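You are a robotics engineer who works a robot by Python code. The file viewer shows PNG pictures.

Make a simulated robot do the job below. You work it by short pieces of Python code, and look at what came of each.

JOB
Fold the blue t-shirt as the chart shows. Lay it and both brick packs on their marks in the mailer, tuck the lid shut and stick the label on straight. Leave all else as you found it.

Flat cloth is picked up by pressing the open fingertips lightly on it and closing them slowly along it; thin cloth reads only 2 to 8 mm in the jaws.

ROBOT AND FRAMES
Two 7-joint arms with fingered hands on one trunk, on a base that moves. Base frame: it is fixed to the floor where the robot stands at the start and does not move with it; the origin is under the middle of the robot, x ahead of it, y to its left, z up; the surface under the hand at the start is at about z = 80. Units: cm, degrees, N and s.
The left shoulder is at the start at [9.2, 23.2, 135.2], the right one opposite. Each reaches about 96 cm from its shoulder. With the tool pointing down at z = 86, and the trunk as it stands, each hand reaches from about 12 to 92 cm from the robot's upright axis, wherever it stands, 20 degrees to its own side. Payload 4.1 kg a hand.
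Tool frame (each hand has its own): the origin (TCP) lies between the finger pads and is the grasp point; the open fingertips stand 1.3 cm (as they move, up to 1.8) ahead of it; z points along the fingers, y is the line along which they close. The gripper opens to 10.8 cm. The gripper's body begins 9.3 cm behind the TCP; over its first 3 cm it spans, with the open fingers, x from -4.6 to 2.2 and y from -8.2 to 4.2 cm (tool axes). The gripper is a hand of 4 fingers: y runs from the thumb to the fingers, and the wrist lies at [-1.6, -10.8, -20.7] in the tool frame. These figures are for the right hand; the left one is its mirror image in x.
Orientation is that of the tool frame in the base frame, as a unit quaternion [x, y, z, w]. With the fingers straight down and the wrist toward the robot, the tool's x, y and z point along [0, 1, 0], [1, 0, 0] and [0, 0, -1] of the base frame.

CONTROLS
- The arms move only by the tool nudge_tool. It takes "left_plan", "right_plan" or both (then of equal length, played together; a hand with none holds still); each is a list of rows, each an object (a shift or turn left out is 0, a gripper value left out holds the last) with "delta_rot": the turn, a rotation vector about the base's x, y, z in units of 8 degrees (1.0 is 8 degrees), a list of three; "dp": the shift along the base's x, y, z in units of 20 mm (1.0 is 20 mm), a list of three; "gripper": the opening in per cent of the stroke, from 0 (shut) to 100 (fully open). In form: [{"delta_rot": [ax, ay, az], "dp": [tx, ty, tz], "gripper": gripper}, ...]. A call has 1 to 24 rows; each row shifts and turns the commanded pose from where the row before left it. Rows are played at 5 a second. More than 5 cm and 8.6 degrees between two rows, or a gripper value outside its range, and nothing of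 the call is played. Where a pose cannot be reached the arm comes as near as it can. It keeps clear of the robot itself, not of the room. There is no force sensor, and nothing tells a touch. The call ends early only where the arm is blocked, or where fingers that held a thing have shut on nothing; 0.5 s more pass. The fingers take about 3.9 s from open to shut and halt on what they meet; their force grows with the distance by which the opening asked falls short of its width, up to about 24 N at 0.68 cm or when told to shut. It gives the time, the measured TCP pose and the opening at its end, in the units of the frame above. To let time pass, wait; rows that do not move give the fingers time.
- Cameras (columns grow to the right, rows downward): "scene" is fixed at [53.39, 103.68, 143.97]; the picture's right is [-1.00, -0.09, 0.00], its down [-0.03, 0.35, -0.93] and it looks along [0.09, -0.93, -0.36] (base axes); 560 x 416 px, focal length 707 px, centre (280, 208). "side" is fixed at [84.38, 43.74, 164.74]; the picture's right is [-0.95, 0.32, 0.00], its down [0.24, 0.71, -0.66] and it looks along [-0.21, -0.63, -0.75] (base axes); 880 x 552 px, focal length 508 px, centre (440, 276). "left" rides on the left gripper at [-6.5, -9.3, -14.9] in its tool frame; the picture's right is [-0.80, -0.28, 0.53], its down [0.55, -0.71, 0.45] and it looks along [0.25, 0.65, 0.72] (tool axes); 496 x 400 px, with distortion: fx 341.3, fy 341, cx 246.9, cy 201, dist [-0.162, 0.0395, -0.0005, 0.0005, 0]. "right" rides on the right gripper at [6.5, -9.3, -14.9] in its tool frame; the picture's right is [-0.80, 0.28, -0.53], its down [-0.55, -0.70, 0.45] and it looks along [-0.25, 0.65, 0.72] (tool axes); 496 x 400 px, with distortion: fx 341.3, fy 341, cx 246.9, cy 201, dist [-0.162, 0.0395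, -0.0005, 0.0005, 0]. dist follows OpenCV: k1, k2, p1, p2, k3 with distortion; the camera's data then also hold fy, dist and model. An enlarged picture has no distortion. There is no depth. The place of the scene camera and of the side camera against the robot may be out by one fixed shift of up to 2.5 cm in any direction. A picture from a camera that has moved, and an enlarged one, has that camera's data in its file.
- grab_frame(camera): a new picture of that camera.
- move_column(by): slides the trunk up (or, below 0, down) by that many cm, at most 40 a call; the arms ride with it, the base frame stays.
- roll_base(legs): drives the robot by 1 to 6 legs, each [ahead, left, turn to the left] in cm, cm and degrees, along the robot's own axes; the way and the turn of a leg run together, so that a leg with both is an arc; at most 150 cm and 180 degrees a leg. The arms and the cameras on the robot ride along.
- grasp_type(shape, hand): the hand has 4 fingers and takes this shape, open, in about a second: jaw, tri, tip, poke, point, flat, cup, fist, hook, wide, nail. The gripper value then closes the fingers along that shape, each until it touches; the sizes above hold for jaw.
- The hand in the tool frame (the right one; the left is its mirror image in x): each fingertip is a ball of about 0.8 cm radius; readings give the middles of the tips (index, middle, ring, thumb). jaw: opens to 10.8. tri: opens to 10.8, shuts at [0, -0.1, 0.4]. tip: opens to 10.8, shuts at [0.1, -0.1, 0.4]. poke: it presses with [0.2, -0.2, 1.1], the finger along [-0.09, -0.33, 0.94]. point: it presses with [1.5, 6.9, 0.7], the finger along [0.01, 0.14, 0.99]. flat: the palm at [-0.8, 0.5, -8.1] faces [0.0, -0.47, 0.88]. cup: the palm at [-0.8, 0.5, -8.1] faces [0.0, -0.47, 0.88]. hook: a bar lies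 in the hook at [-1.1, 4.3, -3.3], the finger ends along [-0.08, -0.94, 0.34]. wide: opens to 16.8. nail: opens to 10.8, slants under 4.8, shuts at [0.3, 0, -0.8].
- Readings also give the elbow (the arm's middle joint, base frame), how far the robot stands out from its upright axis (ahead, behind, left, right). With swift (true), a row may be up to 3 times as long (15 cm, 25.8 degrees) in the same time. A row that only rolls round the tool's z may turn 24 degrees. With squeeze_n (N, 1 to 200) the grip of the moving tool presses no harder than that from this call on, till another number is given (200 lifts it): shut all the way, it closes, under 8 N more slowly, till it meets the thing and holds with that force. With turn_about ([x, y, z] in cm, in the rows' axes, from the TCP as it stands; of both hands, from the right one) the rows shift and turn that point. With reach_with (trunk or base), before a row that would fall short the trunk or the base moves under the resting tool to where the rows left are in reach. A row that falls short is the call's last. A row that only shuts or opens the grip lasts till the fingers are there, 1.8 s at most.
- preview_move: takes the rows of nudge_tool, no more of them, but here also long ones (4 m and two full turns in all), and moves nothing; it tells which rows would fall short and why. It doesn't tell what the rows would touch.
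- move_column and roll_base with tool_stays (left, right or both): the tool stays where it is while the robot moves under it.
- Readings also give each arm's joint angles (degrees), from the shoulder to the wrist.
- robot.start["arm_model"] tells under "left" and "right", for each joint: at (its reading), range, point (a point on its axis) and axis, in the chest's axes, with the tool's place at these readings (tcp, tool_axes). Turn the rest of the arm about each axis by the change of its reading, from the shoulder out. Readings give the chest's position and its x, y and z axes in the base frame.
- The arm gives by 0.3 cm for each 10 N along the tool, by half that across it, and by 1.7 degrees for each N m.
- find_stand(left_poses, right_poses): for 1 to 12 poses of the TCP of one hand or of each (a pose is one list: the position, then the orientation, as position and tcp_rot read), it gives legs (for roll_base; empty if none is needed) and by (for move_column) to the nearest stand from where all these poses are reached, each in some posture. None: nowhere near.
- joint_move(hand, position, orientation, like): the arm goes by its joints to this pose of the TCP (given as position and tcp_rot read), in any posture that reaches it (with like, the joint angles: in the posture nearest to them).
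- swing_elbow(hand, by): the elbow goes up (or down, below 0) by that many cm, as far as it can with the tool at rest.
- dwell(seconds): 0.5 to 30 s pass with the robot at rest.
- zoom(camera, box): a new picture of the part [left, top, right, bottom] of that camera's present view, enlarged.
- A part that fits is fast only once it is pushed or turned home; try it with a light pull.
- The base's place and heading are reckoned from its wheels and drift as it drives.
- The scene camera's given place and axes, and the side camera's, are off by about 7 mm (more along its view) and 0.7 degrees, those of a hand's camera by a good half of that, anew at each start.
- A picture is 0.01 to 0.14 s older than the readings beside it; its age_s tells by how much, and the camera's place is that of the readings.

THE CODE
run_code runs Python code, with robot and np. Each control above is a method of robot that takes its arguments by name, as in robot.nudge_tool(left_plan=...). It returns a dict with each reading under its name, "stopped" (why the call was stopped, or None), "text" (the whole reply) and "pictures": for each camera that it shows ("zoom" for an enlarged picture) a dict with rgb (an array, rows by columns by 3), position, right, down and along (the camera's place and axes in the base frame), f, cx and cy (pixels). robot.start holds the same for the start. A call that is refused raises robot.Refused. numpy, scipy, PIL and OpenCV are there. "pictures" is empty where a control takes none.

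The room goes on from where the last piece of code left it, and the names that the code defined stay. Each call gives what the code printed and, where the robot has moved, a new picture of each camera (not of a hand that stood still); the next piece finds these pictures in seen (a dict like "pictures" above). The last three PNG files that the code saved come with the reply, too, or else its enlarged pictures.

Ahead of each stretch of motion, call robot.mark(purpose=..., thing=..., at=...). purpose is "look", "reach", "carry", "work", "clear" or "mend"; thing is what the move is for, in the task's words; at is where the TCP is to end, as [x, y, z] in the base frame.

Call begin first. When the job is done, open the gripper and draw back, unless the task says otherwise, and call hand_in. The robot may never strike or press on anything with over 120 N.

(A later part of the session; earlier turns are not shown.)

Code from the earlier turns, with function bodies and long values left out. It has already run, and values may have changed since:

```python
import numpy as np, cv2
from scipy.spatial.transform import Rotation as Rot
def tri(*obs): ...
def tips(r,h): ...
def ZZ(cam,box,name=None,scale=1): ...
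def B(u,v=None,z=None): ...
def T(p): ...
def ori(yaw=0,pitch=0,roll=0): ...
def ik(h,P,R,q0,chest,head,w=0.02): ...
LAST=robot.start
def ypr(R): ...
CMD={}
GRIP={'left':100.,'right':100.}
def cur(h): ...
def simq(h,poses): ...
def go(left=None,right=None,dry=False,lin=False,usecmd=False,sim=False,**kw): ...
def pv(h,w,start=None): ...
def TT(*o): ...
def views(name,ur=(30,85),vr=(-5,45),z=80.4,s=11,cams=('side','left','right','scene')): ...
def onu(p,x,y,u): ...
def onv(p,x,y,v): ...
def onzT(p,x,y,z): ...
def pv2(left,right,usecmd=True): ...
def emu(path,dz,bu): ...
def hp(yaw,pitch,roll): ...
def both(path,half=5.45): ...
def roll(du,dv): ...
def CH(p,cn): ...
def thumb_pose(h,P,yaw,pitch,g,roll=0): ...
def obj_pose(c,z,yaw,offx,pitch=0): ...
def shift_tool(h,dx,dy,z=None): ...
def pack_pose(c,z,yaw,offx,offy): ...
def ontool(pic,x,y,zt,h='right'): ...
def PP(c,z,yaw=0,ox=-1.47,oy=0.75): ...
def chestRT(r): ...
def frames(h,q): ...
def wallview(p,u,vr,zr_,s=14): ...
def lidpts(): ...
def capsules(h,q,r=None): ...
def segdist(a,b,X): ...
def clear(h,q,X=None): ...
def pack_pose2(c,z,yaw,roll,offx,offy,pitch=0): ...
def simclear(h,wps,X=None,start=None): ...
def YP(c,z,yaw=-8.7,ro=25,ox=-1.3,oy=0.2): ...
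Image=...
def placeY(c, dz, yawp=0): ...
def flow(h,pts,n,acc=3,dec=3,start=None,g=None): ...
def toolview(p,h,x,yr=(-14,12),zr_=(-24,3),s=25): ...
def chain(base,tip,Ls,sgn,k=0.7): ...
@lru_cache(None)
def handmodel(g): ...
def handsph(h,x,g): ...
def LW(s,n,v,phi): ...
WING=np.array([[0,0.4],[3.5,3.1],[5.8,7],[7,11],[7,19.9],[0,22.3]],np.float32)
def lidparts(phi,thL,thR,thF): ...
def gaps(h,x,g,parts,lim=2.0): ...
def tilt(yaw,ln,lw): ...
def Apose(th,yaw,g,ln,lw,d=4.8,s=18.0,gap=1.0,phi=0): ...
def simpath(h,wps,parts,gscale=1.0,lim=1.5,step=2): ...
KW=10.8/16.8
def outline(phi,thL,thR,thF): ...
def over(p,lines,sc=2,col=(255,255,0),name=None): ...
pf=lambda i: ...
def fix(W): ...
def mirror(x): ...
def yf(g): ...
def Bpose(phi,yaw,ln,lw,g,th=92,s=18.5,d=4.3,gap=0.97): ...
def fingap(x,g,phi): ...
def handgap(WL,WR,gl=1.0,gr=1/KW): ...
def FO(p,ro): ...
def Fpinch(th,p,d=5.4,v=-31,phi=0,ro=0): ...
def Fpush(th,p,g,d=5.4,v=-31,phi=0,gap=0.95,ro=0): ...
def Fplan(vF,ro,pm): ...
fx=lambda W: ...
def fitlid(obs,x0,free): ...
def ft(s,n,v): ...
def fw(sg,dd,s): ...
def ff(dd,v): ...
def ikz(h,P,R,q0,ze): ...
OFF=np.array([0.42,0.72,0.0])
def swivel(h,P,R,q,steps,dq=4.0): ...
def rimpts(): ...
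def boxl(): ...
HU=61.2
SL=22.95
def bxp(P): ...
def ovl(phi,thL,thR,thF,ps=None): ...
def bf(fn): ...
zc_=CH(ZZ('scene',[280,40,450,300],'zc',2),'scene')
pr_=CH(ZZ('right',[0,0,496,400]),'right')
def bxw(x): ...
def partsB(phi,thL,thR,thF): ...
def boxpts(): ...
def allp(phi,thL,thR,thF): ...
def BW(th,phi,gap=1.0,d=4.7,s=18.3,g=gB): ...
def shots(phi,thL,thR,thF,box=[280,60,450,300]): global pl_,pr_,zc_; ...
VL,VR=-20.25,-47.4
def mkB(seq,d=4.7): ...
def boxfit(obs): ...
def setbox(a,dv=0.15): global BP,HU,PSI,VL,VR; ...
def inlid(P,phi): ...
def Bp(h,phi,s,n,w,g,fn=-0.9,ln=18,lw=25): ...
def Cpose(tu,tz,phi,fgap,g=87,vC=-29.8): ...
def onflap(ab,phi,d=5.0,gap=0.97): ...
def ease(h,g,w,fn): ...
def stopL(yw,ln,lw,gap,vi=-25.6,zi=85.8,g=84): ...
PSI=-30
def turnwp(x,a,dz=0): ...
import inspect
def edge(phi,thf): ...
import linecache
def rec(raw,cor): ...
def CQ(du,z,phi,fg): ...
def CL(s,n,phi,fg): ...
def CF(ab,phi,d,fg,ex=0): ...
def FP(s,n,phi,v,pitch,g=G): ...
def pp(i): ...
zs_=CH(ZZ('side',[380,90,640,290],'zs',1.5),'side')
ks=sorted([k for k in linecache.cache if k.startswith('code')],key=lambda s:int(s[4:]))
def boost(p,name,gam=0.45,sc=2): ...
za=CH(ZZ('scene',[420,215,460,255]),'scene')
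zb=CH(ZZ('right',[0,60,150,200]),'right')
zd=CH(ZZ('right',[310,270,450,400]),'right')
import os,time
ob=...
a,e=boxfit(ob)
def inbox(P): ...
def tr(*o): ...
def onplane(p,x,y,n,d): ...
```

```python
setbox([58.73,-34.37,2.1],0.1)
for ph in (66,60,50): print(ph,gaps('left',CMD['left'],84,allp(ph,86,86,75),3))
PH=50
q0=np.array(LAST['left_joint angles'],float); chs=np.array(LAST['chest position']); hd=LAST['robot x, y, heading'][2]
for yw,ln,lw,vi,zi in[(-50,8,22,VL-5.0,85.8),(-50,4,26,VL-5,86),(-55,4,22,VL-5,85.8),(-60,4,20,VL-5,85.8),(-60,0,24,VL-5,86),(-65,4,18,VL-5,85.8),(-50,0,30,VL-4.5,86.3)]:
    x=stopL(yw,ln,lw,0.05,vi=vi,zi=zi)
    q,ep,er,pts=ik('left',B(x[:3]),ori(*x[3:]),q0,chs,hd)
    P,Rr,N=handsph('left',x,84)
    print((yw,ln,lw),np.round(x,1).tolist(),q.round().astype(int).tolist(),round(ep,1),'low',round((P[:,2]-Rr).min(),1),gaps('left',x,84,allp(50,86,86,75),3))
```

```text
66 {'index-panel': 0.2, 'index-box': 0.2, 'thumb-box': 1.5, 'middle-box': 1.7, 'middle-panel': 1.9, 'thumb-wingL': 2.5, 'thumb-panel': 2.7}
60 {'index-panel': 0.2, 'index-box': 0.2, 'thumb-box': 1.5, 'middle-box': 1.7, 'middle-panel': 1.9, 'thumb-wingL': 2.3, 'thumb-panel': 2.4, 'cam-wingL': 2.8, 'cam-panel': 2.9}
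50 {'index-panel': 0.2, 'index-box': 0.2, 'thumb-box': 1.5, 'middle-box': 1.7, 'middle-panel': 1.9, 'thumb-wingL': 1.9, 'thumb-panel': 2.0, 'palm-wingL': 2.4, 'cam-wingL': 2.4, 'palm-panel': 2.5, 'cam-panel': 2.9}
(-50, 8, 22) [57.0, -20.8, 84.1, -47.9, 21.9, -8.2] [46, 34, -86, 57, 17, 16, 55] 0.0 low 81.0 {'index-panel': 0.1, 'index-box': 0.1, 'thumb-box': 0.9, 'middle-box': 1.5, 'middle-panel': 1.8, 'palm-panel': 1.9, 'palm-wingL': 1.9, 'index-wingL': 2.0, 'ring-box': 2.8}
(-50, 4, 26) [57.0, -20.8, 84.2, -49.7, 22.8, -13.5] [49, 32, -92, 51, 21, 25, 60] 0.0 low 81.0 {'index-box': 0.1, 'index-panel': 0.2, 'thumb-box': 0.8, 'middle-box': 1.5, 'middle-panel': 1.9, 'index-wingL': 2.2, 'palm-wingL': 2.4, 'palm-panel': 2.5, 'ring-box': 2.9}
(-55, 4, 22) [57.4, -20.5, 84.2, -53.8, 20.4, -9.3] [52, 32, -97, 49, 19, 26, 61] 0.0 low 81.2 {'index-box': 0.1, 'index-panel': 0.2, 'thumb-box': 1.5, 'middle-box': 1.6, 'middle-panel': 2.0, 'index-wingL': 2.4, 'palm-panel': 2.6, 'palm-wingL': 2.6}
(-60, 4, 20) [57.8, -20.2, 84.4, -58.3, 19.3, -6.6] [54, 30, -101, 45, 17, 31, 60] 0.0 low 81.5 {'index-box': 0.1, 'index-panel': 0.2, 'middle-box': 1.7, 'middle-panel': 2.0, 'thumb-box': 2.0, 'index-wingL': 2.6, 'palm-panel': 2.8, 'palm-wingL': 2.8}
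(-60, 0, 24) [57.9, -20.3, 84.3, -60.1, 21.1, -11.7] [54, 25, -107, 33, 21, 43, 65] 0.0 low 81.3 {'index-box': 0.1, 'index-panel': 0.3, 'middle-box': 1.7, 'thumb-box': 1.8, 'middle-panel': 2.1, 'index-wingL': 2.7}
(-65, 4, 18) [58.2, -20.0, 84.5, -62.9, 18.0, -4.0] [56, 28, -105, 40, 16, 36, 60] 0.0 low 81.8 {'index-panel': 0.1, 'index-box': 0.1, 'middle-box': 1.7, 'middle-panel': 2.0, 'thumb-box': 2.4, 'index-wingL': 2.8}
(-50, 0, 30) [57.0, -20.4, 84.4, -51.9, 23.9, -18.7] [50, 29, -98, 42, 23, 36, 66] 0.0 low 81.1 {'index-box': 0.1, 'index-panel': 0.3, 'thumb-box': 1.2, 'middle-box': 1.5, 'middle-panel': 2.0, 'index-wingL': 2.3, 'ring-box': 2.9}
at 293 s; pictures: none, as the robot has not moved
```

```python
Xl=np.vstack(list(partsB(50,86,86,75).values()))
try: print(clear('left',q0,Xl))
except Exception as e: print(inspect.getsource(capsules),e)
VC=-28.0
k0=FP(19.6,-1.5,77.4,-33.9,7)
key=[k0,FP(17.5,-1.9,77.4,-31.3,10.5),CQ(-25.2,89.25,77.4,0.9),CF(174,77.4,3.75,0.9),CF(180,77.0,3.75,0.9),CF(176,73,3.75,0.9),CF(171,67,3.75,0.9)]
wr=flow('right',key,24,acc=2,dec=2)
phs=lambda i:min(77.4,np.interp(wr[i][1][2],[key[4][2],key[6][2]],[77,67]) if i>15 else 77.4)
simpath('right',wr,lambda i:allp(phs(i),86,86,97),gscale=1/KW,step=2)
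print(handgap([(1,CMD['left'],84)]*24,[(a,b,GRIP['right']) for a,b,c in wr]))
go(right=wr,usecmd=True,lin=True,dry=True)
```

```text
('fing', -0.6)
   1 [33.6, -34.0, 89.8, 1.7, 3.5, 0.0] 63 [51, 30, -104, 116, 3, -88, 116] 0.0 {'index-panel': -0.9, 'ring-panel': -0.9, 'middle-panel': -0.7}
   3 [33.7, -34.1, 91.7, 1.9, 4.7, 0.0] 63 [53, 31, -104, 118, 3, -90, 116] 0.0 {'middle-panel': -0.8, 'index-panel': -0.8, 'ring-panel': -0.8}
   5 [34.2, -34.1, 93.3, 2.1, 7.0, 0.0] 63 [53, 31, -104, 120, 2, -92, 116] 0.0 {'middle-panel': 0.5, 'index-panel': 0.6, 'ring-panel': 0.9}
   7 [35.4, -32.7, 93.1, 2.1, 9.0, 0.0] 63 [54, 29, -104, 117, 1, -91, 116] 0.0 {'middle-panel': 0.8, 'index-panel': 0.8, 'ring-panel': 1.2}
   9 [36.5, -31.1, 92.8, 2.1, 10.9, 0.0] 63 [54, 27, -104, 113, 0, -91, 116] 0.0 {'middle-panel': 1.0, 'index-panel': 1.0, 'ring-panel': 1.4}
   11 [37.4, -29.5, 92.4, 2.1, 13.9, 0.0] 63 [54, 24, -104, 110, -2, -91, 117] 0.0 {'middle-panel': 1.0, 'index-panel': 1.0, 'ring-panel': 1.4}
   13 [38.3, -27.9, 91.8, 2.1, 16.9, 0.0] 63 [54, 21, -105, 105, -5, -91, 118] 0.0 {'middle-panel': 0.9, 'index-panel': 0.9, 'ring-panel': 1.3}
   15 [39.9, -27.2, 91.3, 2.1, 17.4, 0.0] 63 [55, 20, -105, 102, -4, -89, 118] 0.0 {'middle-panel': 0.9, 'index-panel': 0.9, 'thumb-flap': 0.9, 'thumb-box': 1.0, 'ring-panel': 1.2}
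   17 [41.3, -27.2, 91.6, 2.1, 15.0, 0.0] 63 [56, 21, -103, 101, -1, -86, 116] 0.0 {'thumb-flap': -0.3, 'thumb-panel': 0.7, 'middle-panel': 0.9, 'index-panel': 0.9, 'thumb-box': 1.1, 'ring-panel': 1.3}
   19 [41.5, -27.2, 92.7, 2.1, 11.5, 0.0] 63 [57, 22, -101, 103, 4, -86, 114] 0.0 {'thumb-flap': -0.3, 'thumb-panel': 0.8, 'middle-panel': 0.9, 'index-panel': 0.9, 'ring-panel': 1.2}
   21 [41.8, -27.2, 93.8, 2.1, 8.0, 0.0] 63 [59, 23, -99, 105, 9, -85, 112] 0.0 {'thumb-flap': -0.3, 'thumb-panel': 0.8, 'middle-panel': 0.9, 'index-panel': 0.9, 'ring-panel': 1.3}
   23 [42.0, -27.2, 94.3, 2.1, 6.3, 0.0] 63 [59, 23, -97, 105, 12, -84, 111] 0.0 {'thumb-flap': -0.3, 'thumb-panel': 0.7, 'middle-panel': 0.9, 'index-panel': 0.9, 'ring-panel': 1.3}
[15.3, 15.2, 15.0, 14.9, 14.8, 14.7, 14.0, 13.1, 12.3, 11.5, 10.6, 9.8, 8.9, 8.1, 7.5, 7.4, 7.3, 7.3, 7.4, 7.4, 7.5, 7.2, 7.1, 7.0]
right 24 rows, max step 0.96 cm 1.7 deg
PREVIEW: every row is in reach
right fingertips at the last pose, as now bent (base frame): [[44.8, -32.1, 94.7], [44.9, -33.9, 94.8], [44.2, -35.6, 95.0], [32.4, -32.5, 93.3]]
at 293 s; pictures: scene, side
```

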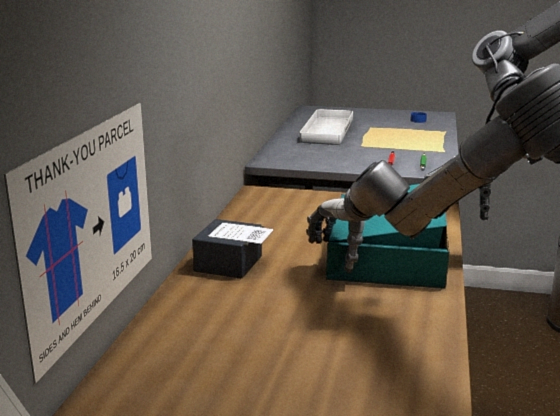

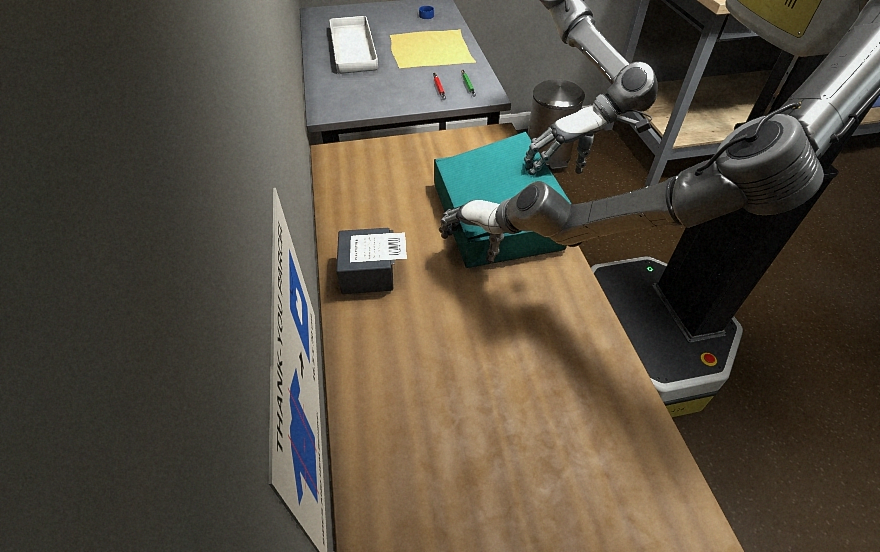

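```python
wr=flow('right',[k0,FP(17.5,-1.9,77.4,-31.3,10.5),CQ(-25.2,89.2,77.4,0.9),CF(174,77.4,3.8,0.9),CF(180,77.4,3.8,0.9)],16,acc=2,dec=2)
wr+=flow('right',[CF(177,73,3.8,0.9),CF(171,67,3.8,0.9)],8,acc=2,dec=1,start=wr[-1][1])
robot.mark(purpose='mend',thing='lid of the mailer, blocked short of shut',at=B(wr[-1][1][:3]).round(1).tolist())
r=go(right=wr,usecmd=True,lin=True)
shots(67,86,86,104,box=[400,190,490,300])
boost(zc_,'zc',0.55); boost(pr_,'zr',0.5)
```

```text
t=298.4 stopped=None
left: T[57.26, -20.65, 85.3] yaw -48.0 z[0.14, -0.133, -0.981] gap 9.02 q[53, 38, -94, 70, 12, -2, 62] elbow[25.0, 8.0, 122.0]
      tips [[-0.93, 5.26, 0.4], [0.93, 5.33, 0.37], [2.74, 5.32, 0.08], [0.66, -5.31, 0.37]]
right: T[42.11, -27.18, 94.23] yaw 2.1 z[0.118, 0.007, -0.993] gap 10.42 q[59, 23, -98, 107, 11, -86, 112] elbow[30.0, -62.0, 121.0]
      tips [[0.84, 5.58, 0.52], [-1.01, 6.11, 0.43], [-2.65, 6.08, 0.05], [-0.71, -6.08, 0.13]]
base [-16.81, -31.55, -5.9] chest [-15.79, -31.35, 139.0] out [77.0, 29.0, 49.0, 37.0]
left cmd-meas [-0.07 -0.03 -0.1  -0.14  0.17  0.08]
right cmd-meas [-0.09  0.01  0.03 -0.01 -0.29 -0.15]
at 298 s; pictures: scene, right, left, side, o.png, zc.png, zr.png
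```

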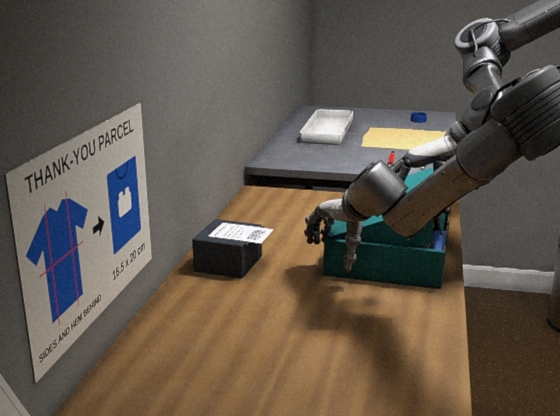

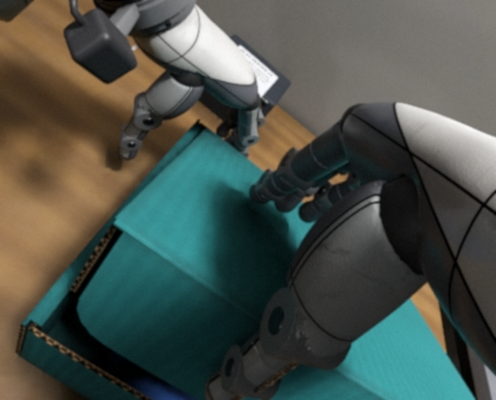

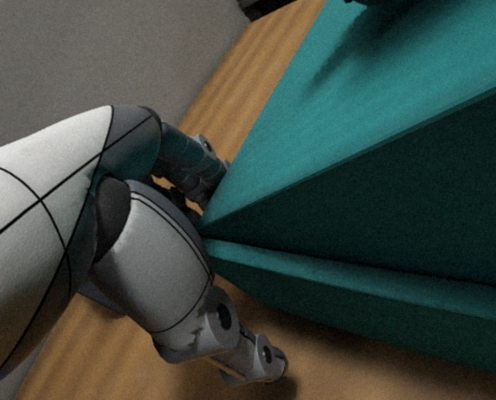

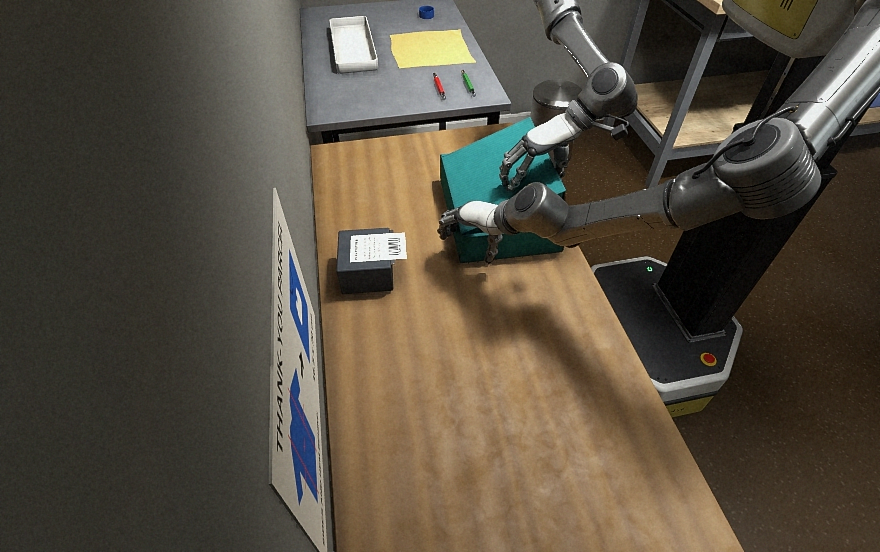

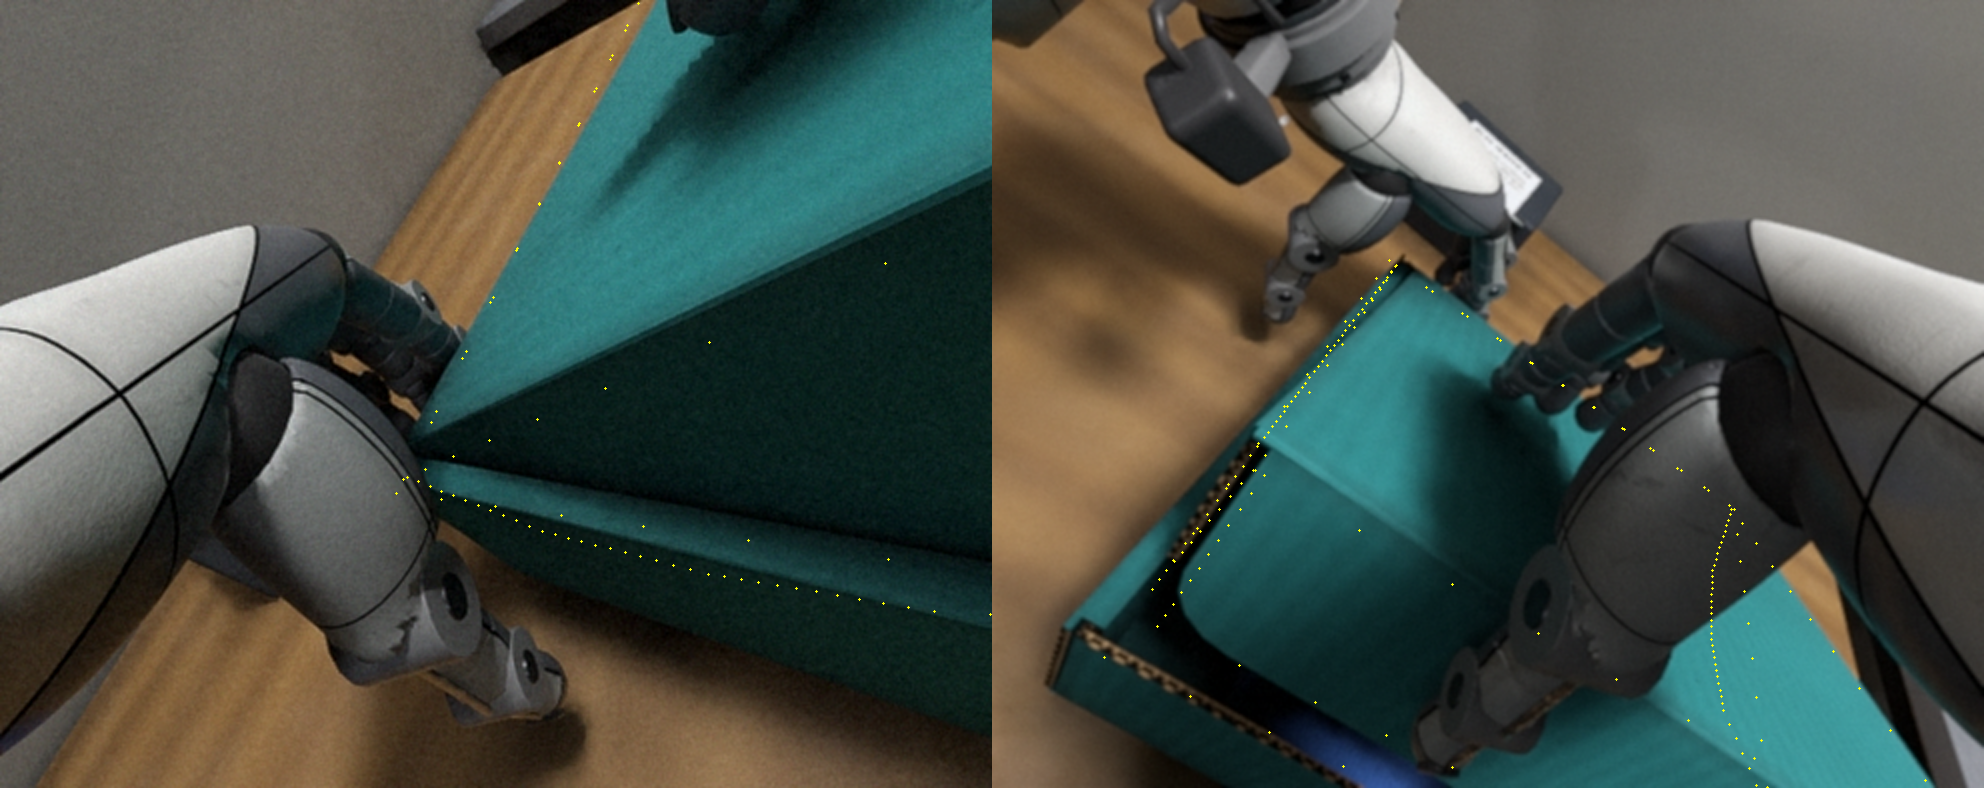

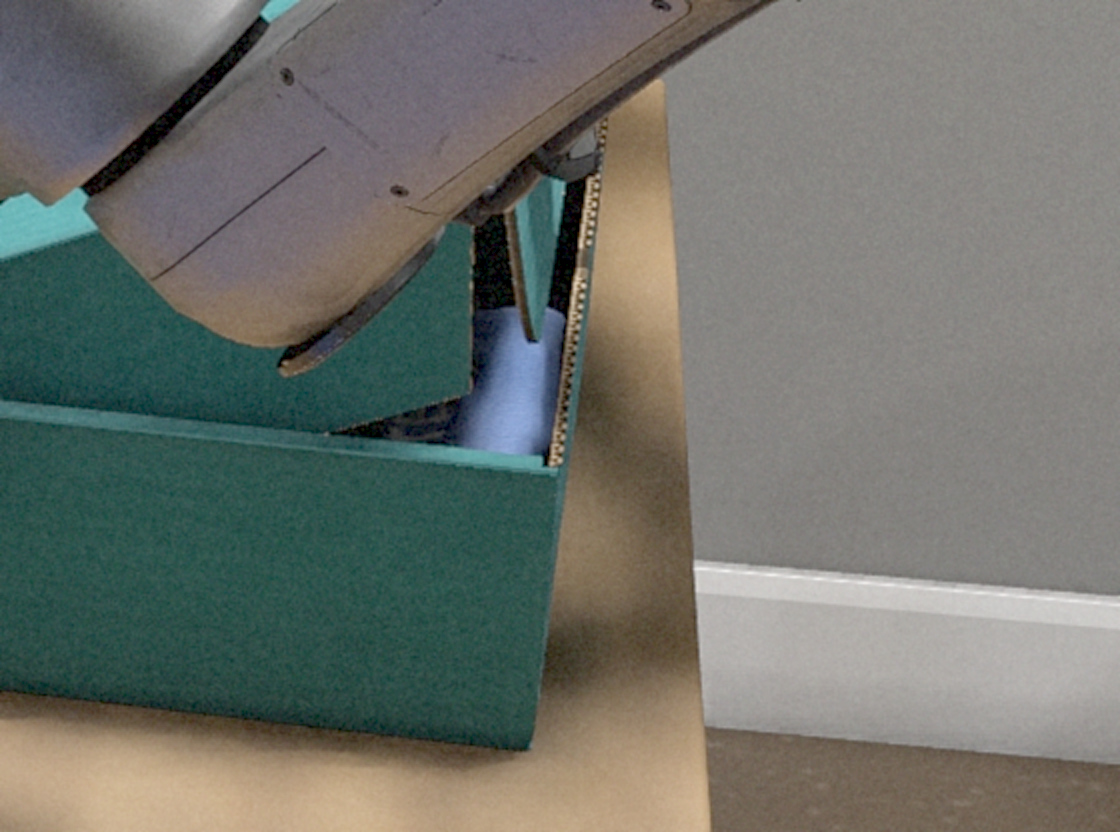

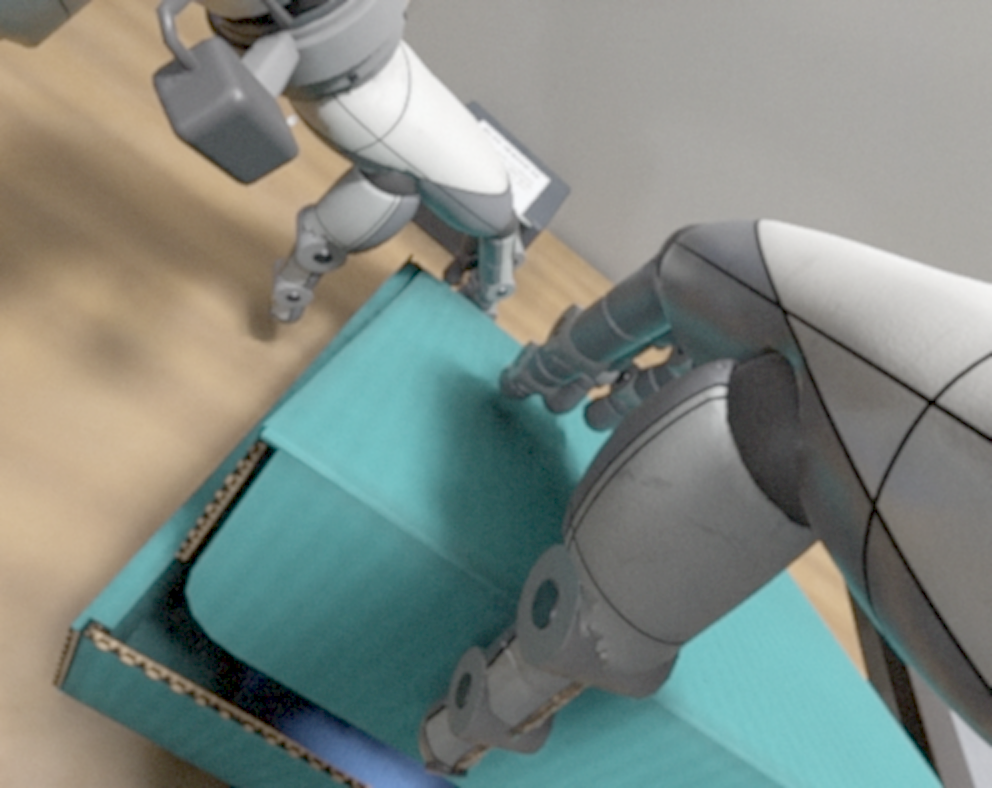

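```python
zs_=CH(ZZ('side',[380,90,640,290],'zs',1.5),'side')
za=CH(ZZ('scene',[420,215,460,255]),'scene'); boost(za,'za',0.5)
zb=CH(ZZ('right',[0,250,250,400]),'right'); boost(zb,'zb',0.5)
```

```text
at 298 s; pictures: zs.png, za.png, zb.png
```

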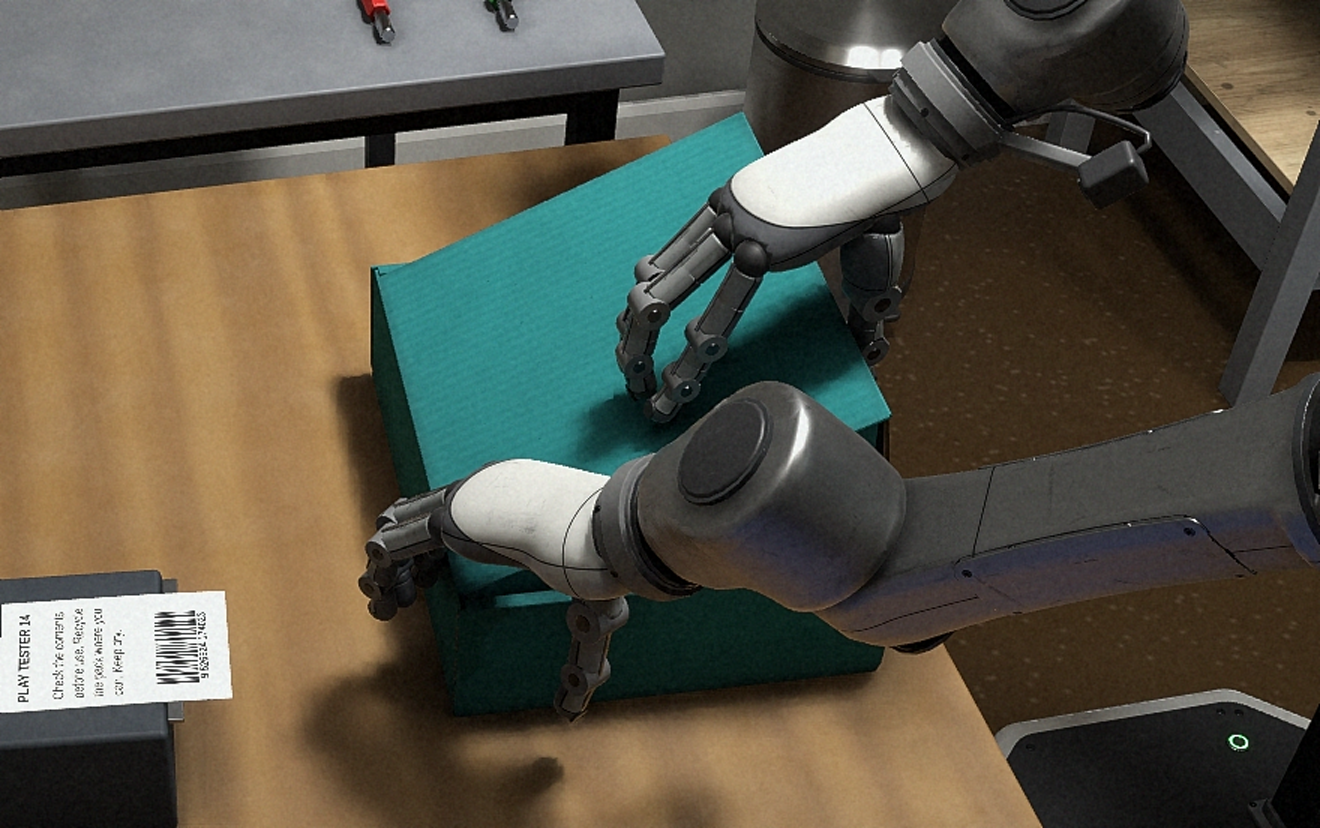

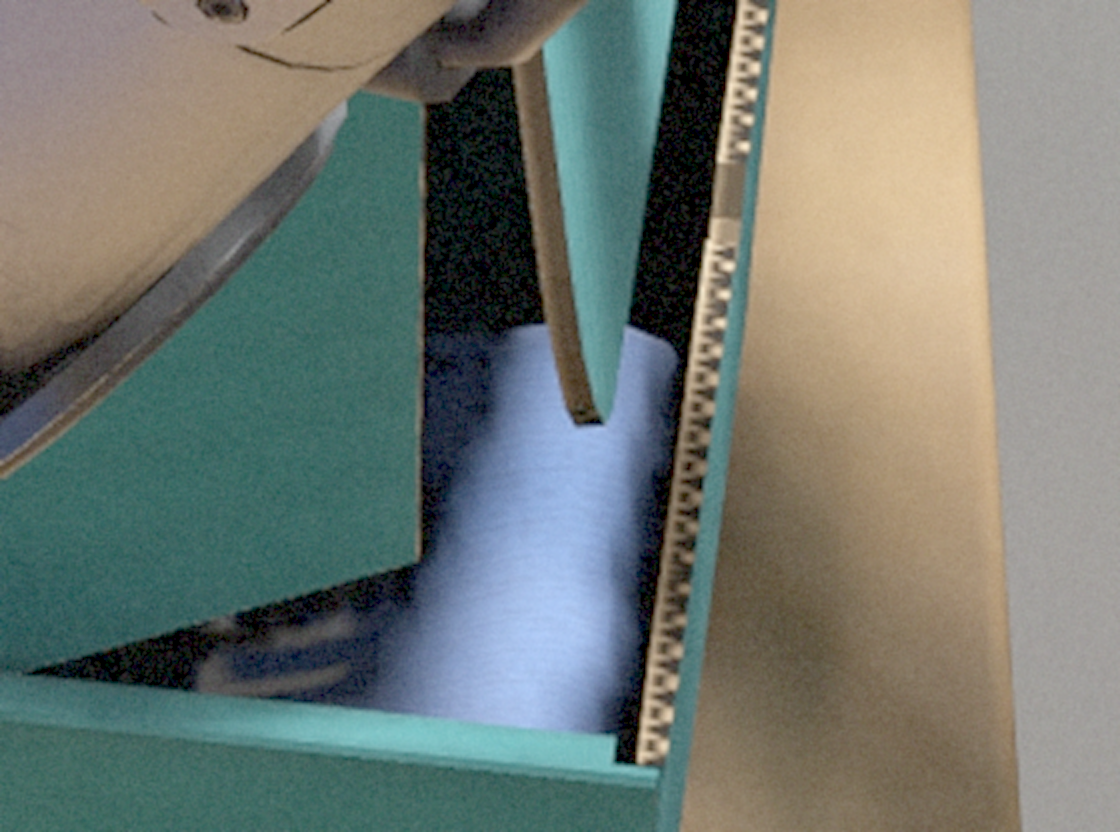

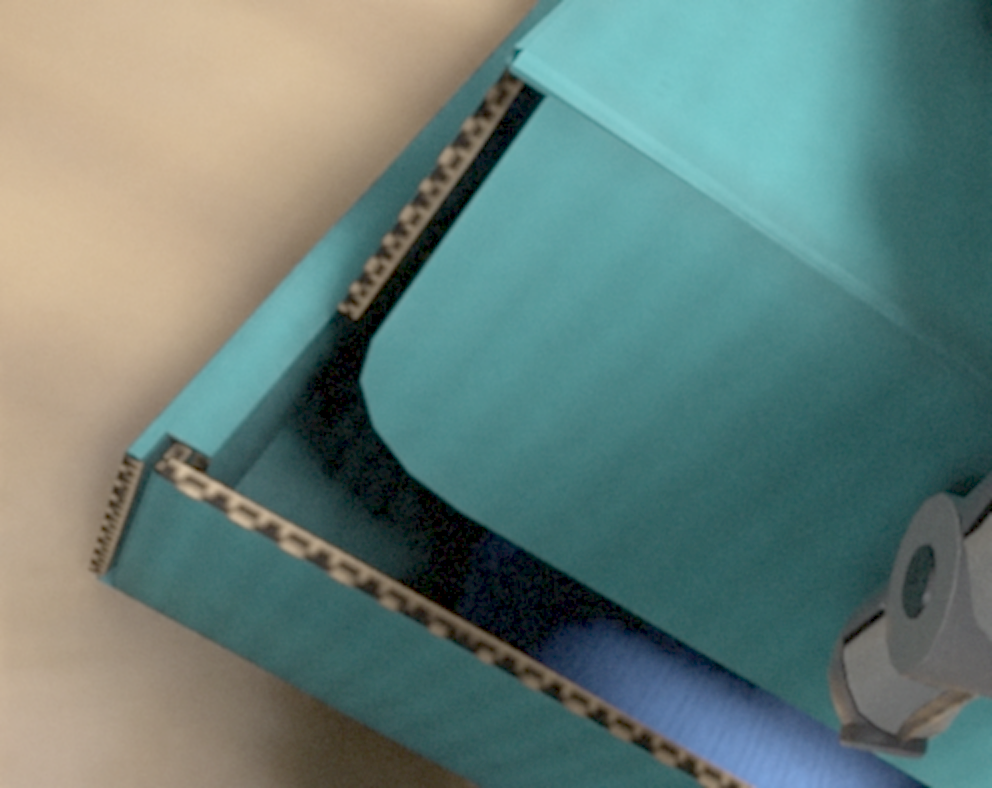

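```python
ob=[(zs_,459/1.5,607/1.5,'LBt'),(zs_,453/1.5,715/1.5,'LBb'),(zs_,876/1.5,671/1.5,'LFb'),(zs_,371/1.5,268/1.5,'RBt'),(zc_,556/2,471/2,'LFt'),(zc_,529/2,749/2,'LFb'),(zb,128/2,457/2,'LFt')]
a,e=boxfit(ob); print(a,e); setbox(a,0.1)
o=[(zb,512/2,62/2,bf(ft(SL+0.35,0,VL+0.15))),(zs_,742/1.5,112/1.5,bf(ft(SL+0.35,0,VR-0.15))),(zs_,890/1.5,415/1.5,bf(ft(SL+0.35,0,VL+0.15))),(za,590/2,423/2,bf(ff(7.3,VL-2.6))),(zb,462/2,513/2,bf(ff(7.3,VL-3.0)))]
print(fitlid(o,dict(phi=68,thF=100,du=0,dv=0,thL=86,thR=86),['phi','thF']))
for v in(-7.5,-8.5,-9.5): print('shirt right end',v,[onplane(za,x/2,y/2,[0,1,0],v).round(2) for x,y in[(530,326),(620,328),(675,360),(440,340)]])
print('wing corner',tr((za,420/2,560/2),(zb,345/2,315/2)))
print('flap corner',onplane(za,590/2,423/2,[0,1,0],10.8).round(2))
print('wall inner top',onplane(zb,208/2,462/2,[0,0,1],87.9).round(2),onplane(zb,337/2,320/2,[0,0,1],87.9).round(2),'foot',onplane(zb,237/2,487/2,[0,0,1],80.27).round(2),onplane(zb,285/2,425/2,[0,0,1],80.27).round(2))
print('cam',inbox(T(zb['position'])).round(2))
```

```text
[ 58.18 -35.98  -3.14] 0.24
({'phi': 66.64, 'thF': 101.19, 'du': 0.0, 'dv': 0.0, 'thL': 86.0, 'thR': 86.0}, array([0.08, 0.05, 0.27, 0.  , 0.22, 0.05, 0.2 , 0.05, 0.39, 0.04]))
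shirt right end -7.5 [array([-21.22,  -7.5 ,  83.29]), array([-22.17,  -7.5 ,  83.36]), array([-22.77,  -7.5 ,  83.06]), array([-20.29,  -7.5 ,  83.02])]
shirt right end -8.5 [array([-21.19,  -8.5 ,  82.88]), array([-22.14,  -8.5 ,  82.96]), array([-22.75,  -8.5 ,  82.65]), array([-20.25,  -8.5 ,  82.62])]
shirt right end -9.5 [array([-21.16,  -9.5 ,  82.48]), array([-22.12,  -9.5 ,  82.56]), array([-22.73,  -9.5 ,  82.25]), array([-20.21,  -9.5 ,  82.21])]
wing corner (array([-21.13,  13.8 ,  89.37]), array([0.06, 0.06]))
flap corner [-22.42  10.8   89.71]
wall inner top [-23.23  14.    87.9 ] [-20.75  13.95  87.9 ] foot [-21.36  13.81  80.27] [-20.03  13.87  80.27]
cam [-28.39  12.61 107.82]
at 298 s; pictures: none, as the robot has not moved
```

```python
th=T(tips(LAST,'right'))-OFF
for p in th: print(inlid(p,66.64).round(2))
VC=float(inlid(th[3],66.64)[2]); s0,n0=inlid(th[3],66.64)[:2]
x=CL(s0,n0,66.64,0.9); print(np.round(x,2),np.round(CMD['right'],2))
dx=np.array(CMD['right'])-x; dx[3:]=0
def CLd(s,n,phi,fg): return list(np.array(CL(s,n,phi,fg))+dx)
key=[CLd(s0+0.1,n0,62,0.9),CLd(s0+0.15,n0,57,0.9),CLd(s0+0.2,n0,53.5,0.9),CLd(s0+1.2,n0-0.1,53,1.0),CLd(s0+2.6,n0-0.45,53,1.3),CLd(s0+3.6,n0-0.6,53,1.6)]
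wr=flow('right',key,16,acc=2,dec=2)
simpath('right',wr,allp(53,86,86,70),gscale=1/KW,step=2)
print(handgap([(1,CMD['left'],84)]*24,[(a,b,GRIP['right']) for a,b,c in wr]))
print(gaps('left',CMD['left'],84,allp(50,86,86,75),3))
robot.mark(purpose='mend',thing='lid of the mailer, blocked short of shut',at=B(wr[-1][1][:3]).round(1).tolist())
r=go(right=wr,usecmd=True,lin=True)
shots(53,86,86,75,box=[370,170,490,300])
boost(zc_,'zc',0.5)
zs_=CH(ZZ('side',[380,90,640,290],'zs',1.5),'side')
```

```text
[ 13.03  -1.43 -27.47]
[ 12.46  -1.83 -29.26]
[ 12.54  -2.2  -30.9 ]
[ 23.13   4.02 -30.07]
[ 42.08 -27.7   94.36  -3.14   6.54   0.  ] [ 42.02 -27.17  94.26   2.1    6.52   0.  ]
   1 [42.1, -27.2, 94.5, 0.6, 5.9, 0.0] 63 [59, 23, -97, 107, 13, -87, 112] 0.0 {'thumb-flap': -1.1, 'middle-panel': -0.9, 'index-panel': -0.9, 'ring-panel': -0.7}
   3 [42.3, -27.2, 95.0, -2.0, 4.1, 0.0] 63 [59, 22, -95, 107, 16, -89, 112] 0.0 {'thumb-flap': -1.0, 'index-panel': -0.9, 'ring-panel': -0.8, 'middle-panel': -0.7}
   5 [42.6, -27.2, 95.8, -3.1, 1.3, 0.0] 63 [60, 23, -93, 107, 20, -89, 111] 0.0 {'thumb-flap': -0.9, 'index-panel': -0.8, 'middle-panel': -0.7, 'ring-panel': -0.7, 'thumb-panel': 1.4}
   7 [43.0, -27.2, 96.8, -3.1, -1.9, 0.0] 63 [61, 24, -90, 107, 25, -88, 109] 0.0 {'thumb-flap': -0.8, 'middle-panel': -0.4, 'index-panel': -0.4, 'ring-panel': -0.0, 'thumb-panel': 1.3}
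   9 [43.6, -27.3, 97.5, -3.1, -5.1, 0.0] 63 [62, 24, -88, 107, 30, -87, 106] 0.0 {'thumb-flap': -0.9, 'middle-panel': 0.3, 'index-panel': 0.3, 'ring-panel': 0.6, 'thumb-panel': 1.1}
   11 [43.2, -27.2, 98.8, -3.1, -7.1, 0.0] 63 [63, 25, -87, 108, 33, -88, 106] 0.0 {'thumb-flap': -0.7, 'middle-panel': 0.8, 'index-panel': 0.9, 'ring-panel': 1.2}
   13 [42.1, -27.2, 100.1, -3.1, -7.3, 0.0] 63 [64, 25, -86, 111, 34, -90, 106] 0.0 {'thumb-flap': 0.6, 'middle-panel': 1.2, 'index-panel': 1.2}
   15 [41.5, -27.1, 100.8, -3.1, -6.5, 0.0] 63 [64, 25, -86, 112, 33, -92, 107] 0.0 {'thumb-flap': 1.4, 'middle-panel': 1.5, 'index-panel': 1.5}
[7.0, 7.1, 7.1, 7.1, 7.0, 6.9, 6.7, 6.6, 6.4, 6.3, 6.2, 6.7, 7.2, 7.7, 8.1, 8.3]
{'index-box': -0.1, 'index-panel': -0.0, 'middle-box': 1.2, 'middle-panel': 1.5, 'palm-panel': 2.2, 'palm-wingL': 2.2, 'index-wingL': 2.5, 'ring-box': 2.5, 'cam-wingL': 2.6, 'thumb-box': 2.6, 'ring-panel': 2.7, 'thumb-wingL': 2.8, 'thumb-panel': 2.9, 'middle-wingL': 2.9}
t=302.1 stopped=None
left: T[57.18, -20.68, 85.29] yaw -48.2 z[0.142, -0.134, -0.981] gap 9.18 q[53, 38, -94, 70, 12, -2, 61] elbow[25.0, 8.0, 122.0]
      tips [[-0.96, 5.29, 0.56], [0.93, 5.33, 0.37], [2.74, 5.32, 0.08], [0.66, -5.31, 0.37]]
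right: T[41.7, -27.14, 100.64] yaw -3.2 z[-0.112, 0.012, -0.994] gap 10.45 q[64, 25, -86, 112, 33, -92, 108] elbow[32.0, -63.0, 125.0]
      tips [[0.84, 5.58, 0.52], [-1.01, 6.11, 0.43], [-2.65, 6.08, 0.05], [-0.71, -6.08, 0.13]]
base [-16.81, -31.54, -5.9] chest [-15.76, -31.34, 139.08] out [77.0, 29.0, 49.0, 37.0]
left cmd-meas [ 0.01  0.   -0.09  0.07  0.02 -0.02]
right cmd-meas [-0.19 -0.    0.13  0.14 -0.09 -0.3 ]
at 302 s; pictures: scene, right, side, o.png, zc.png, zs.png
```

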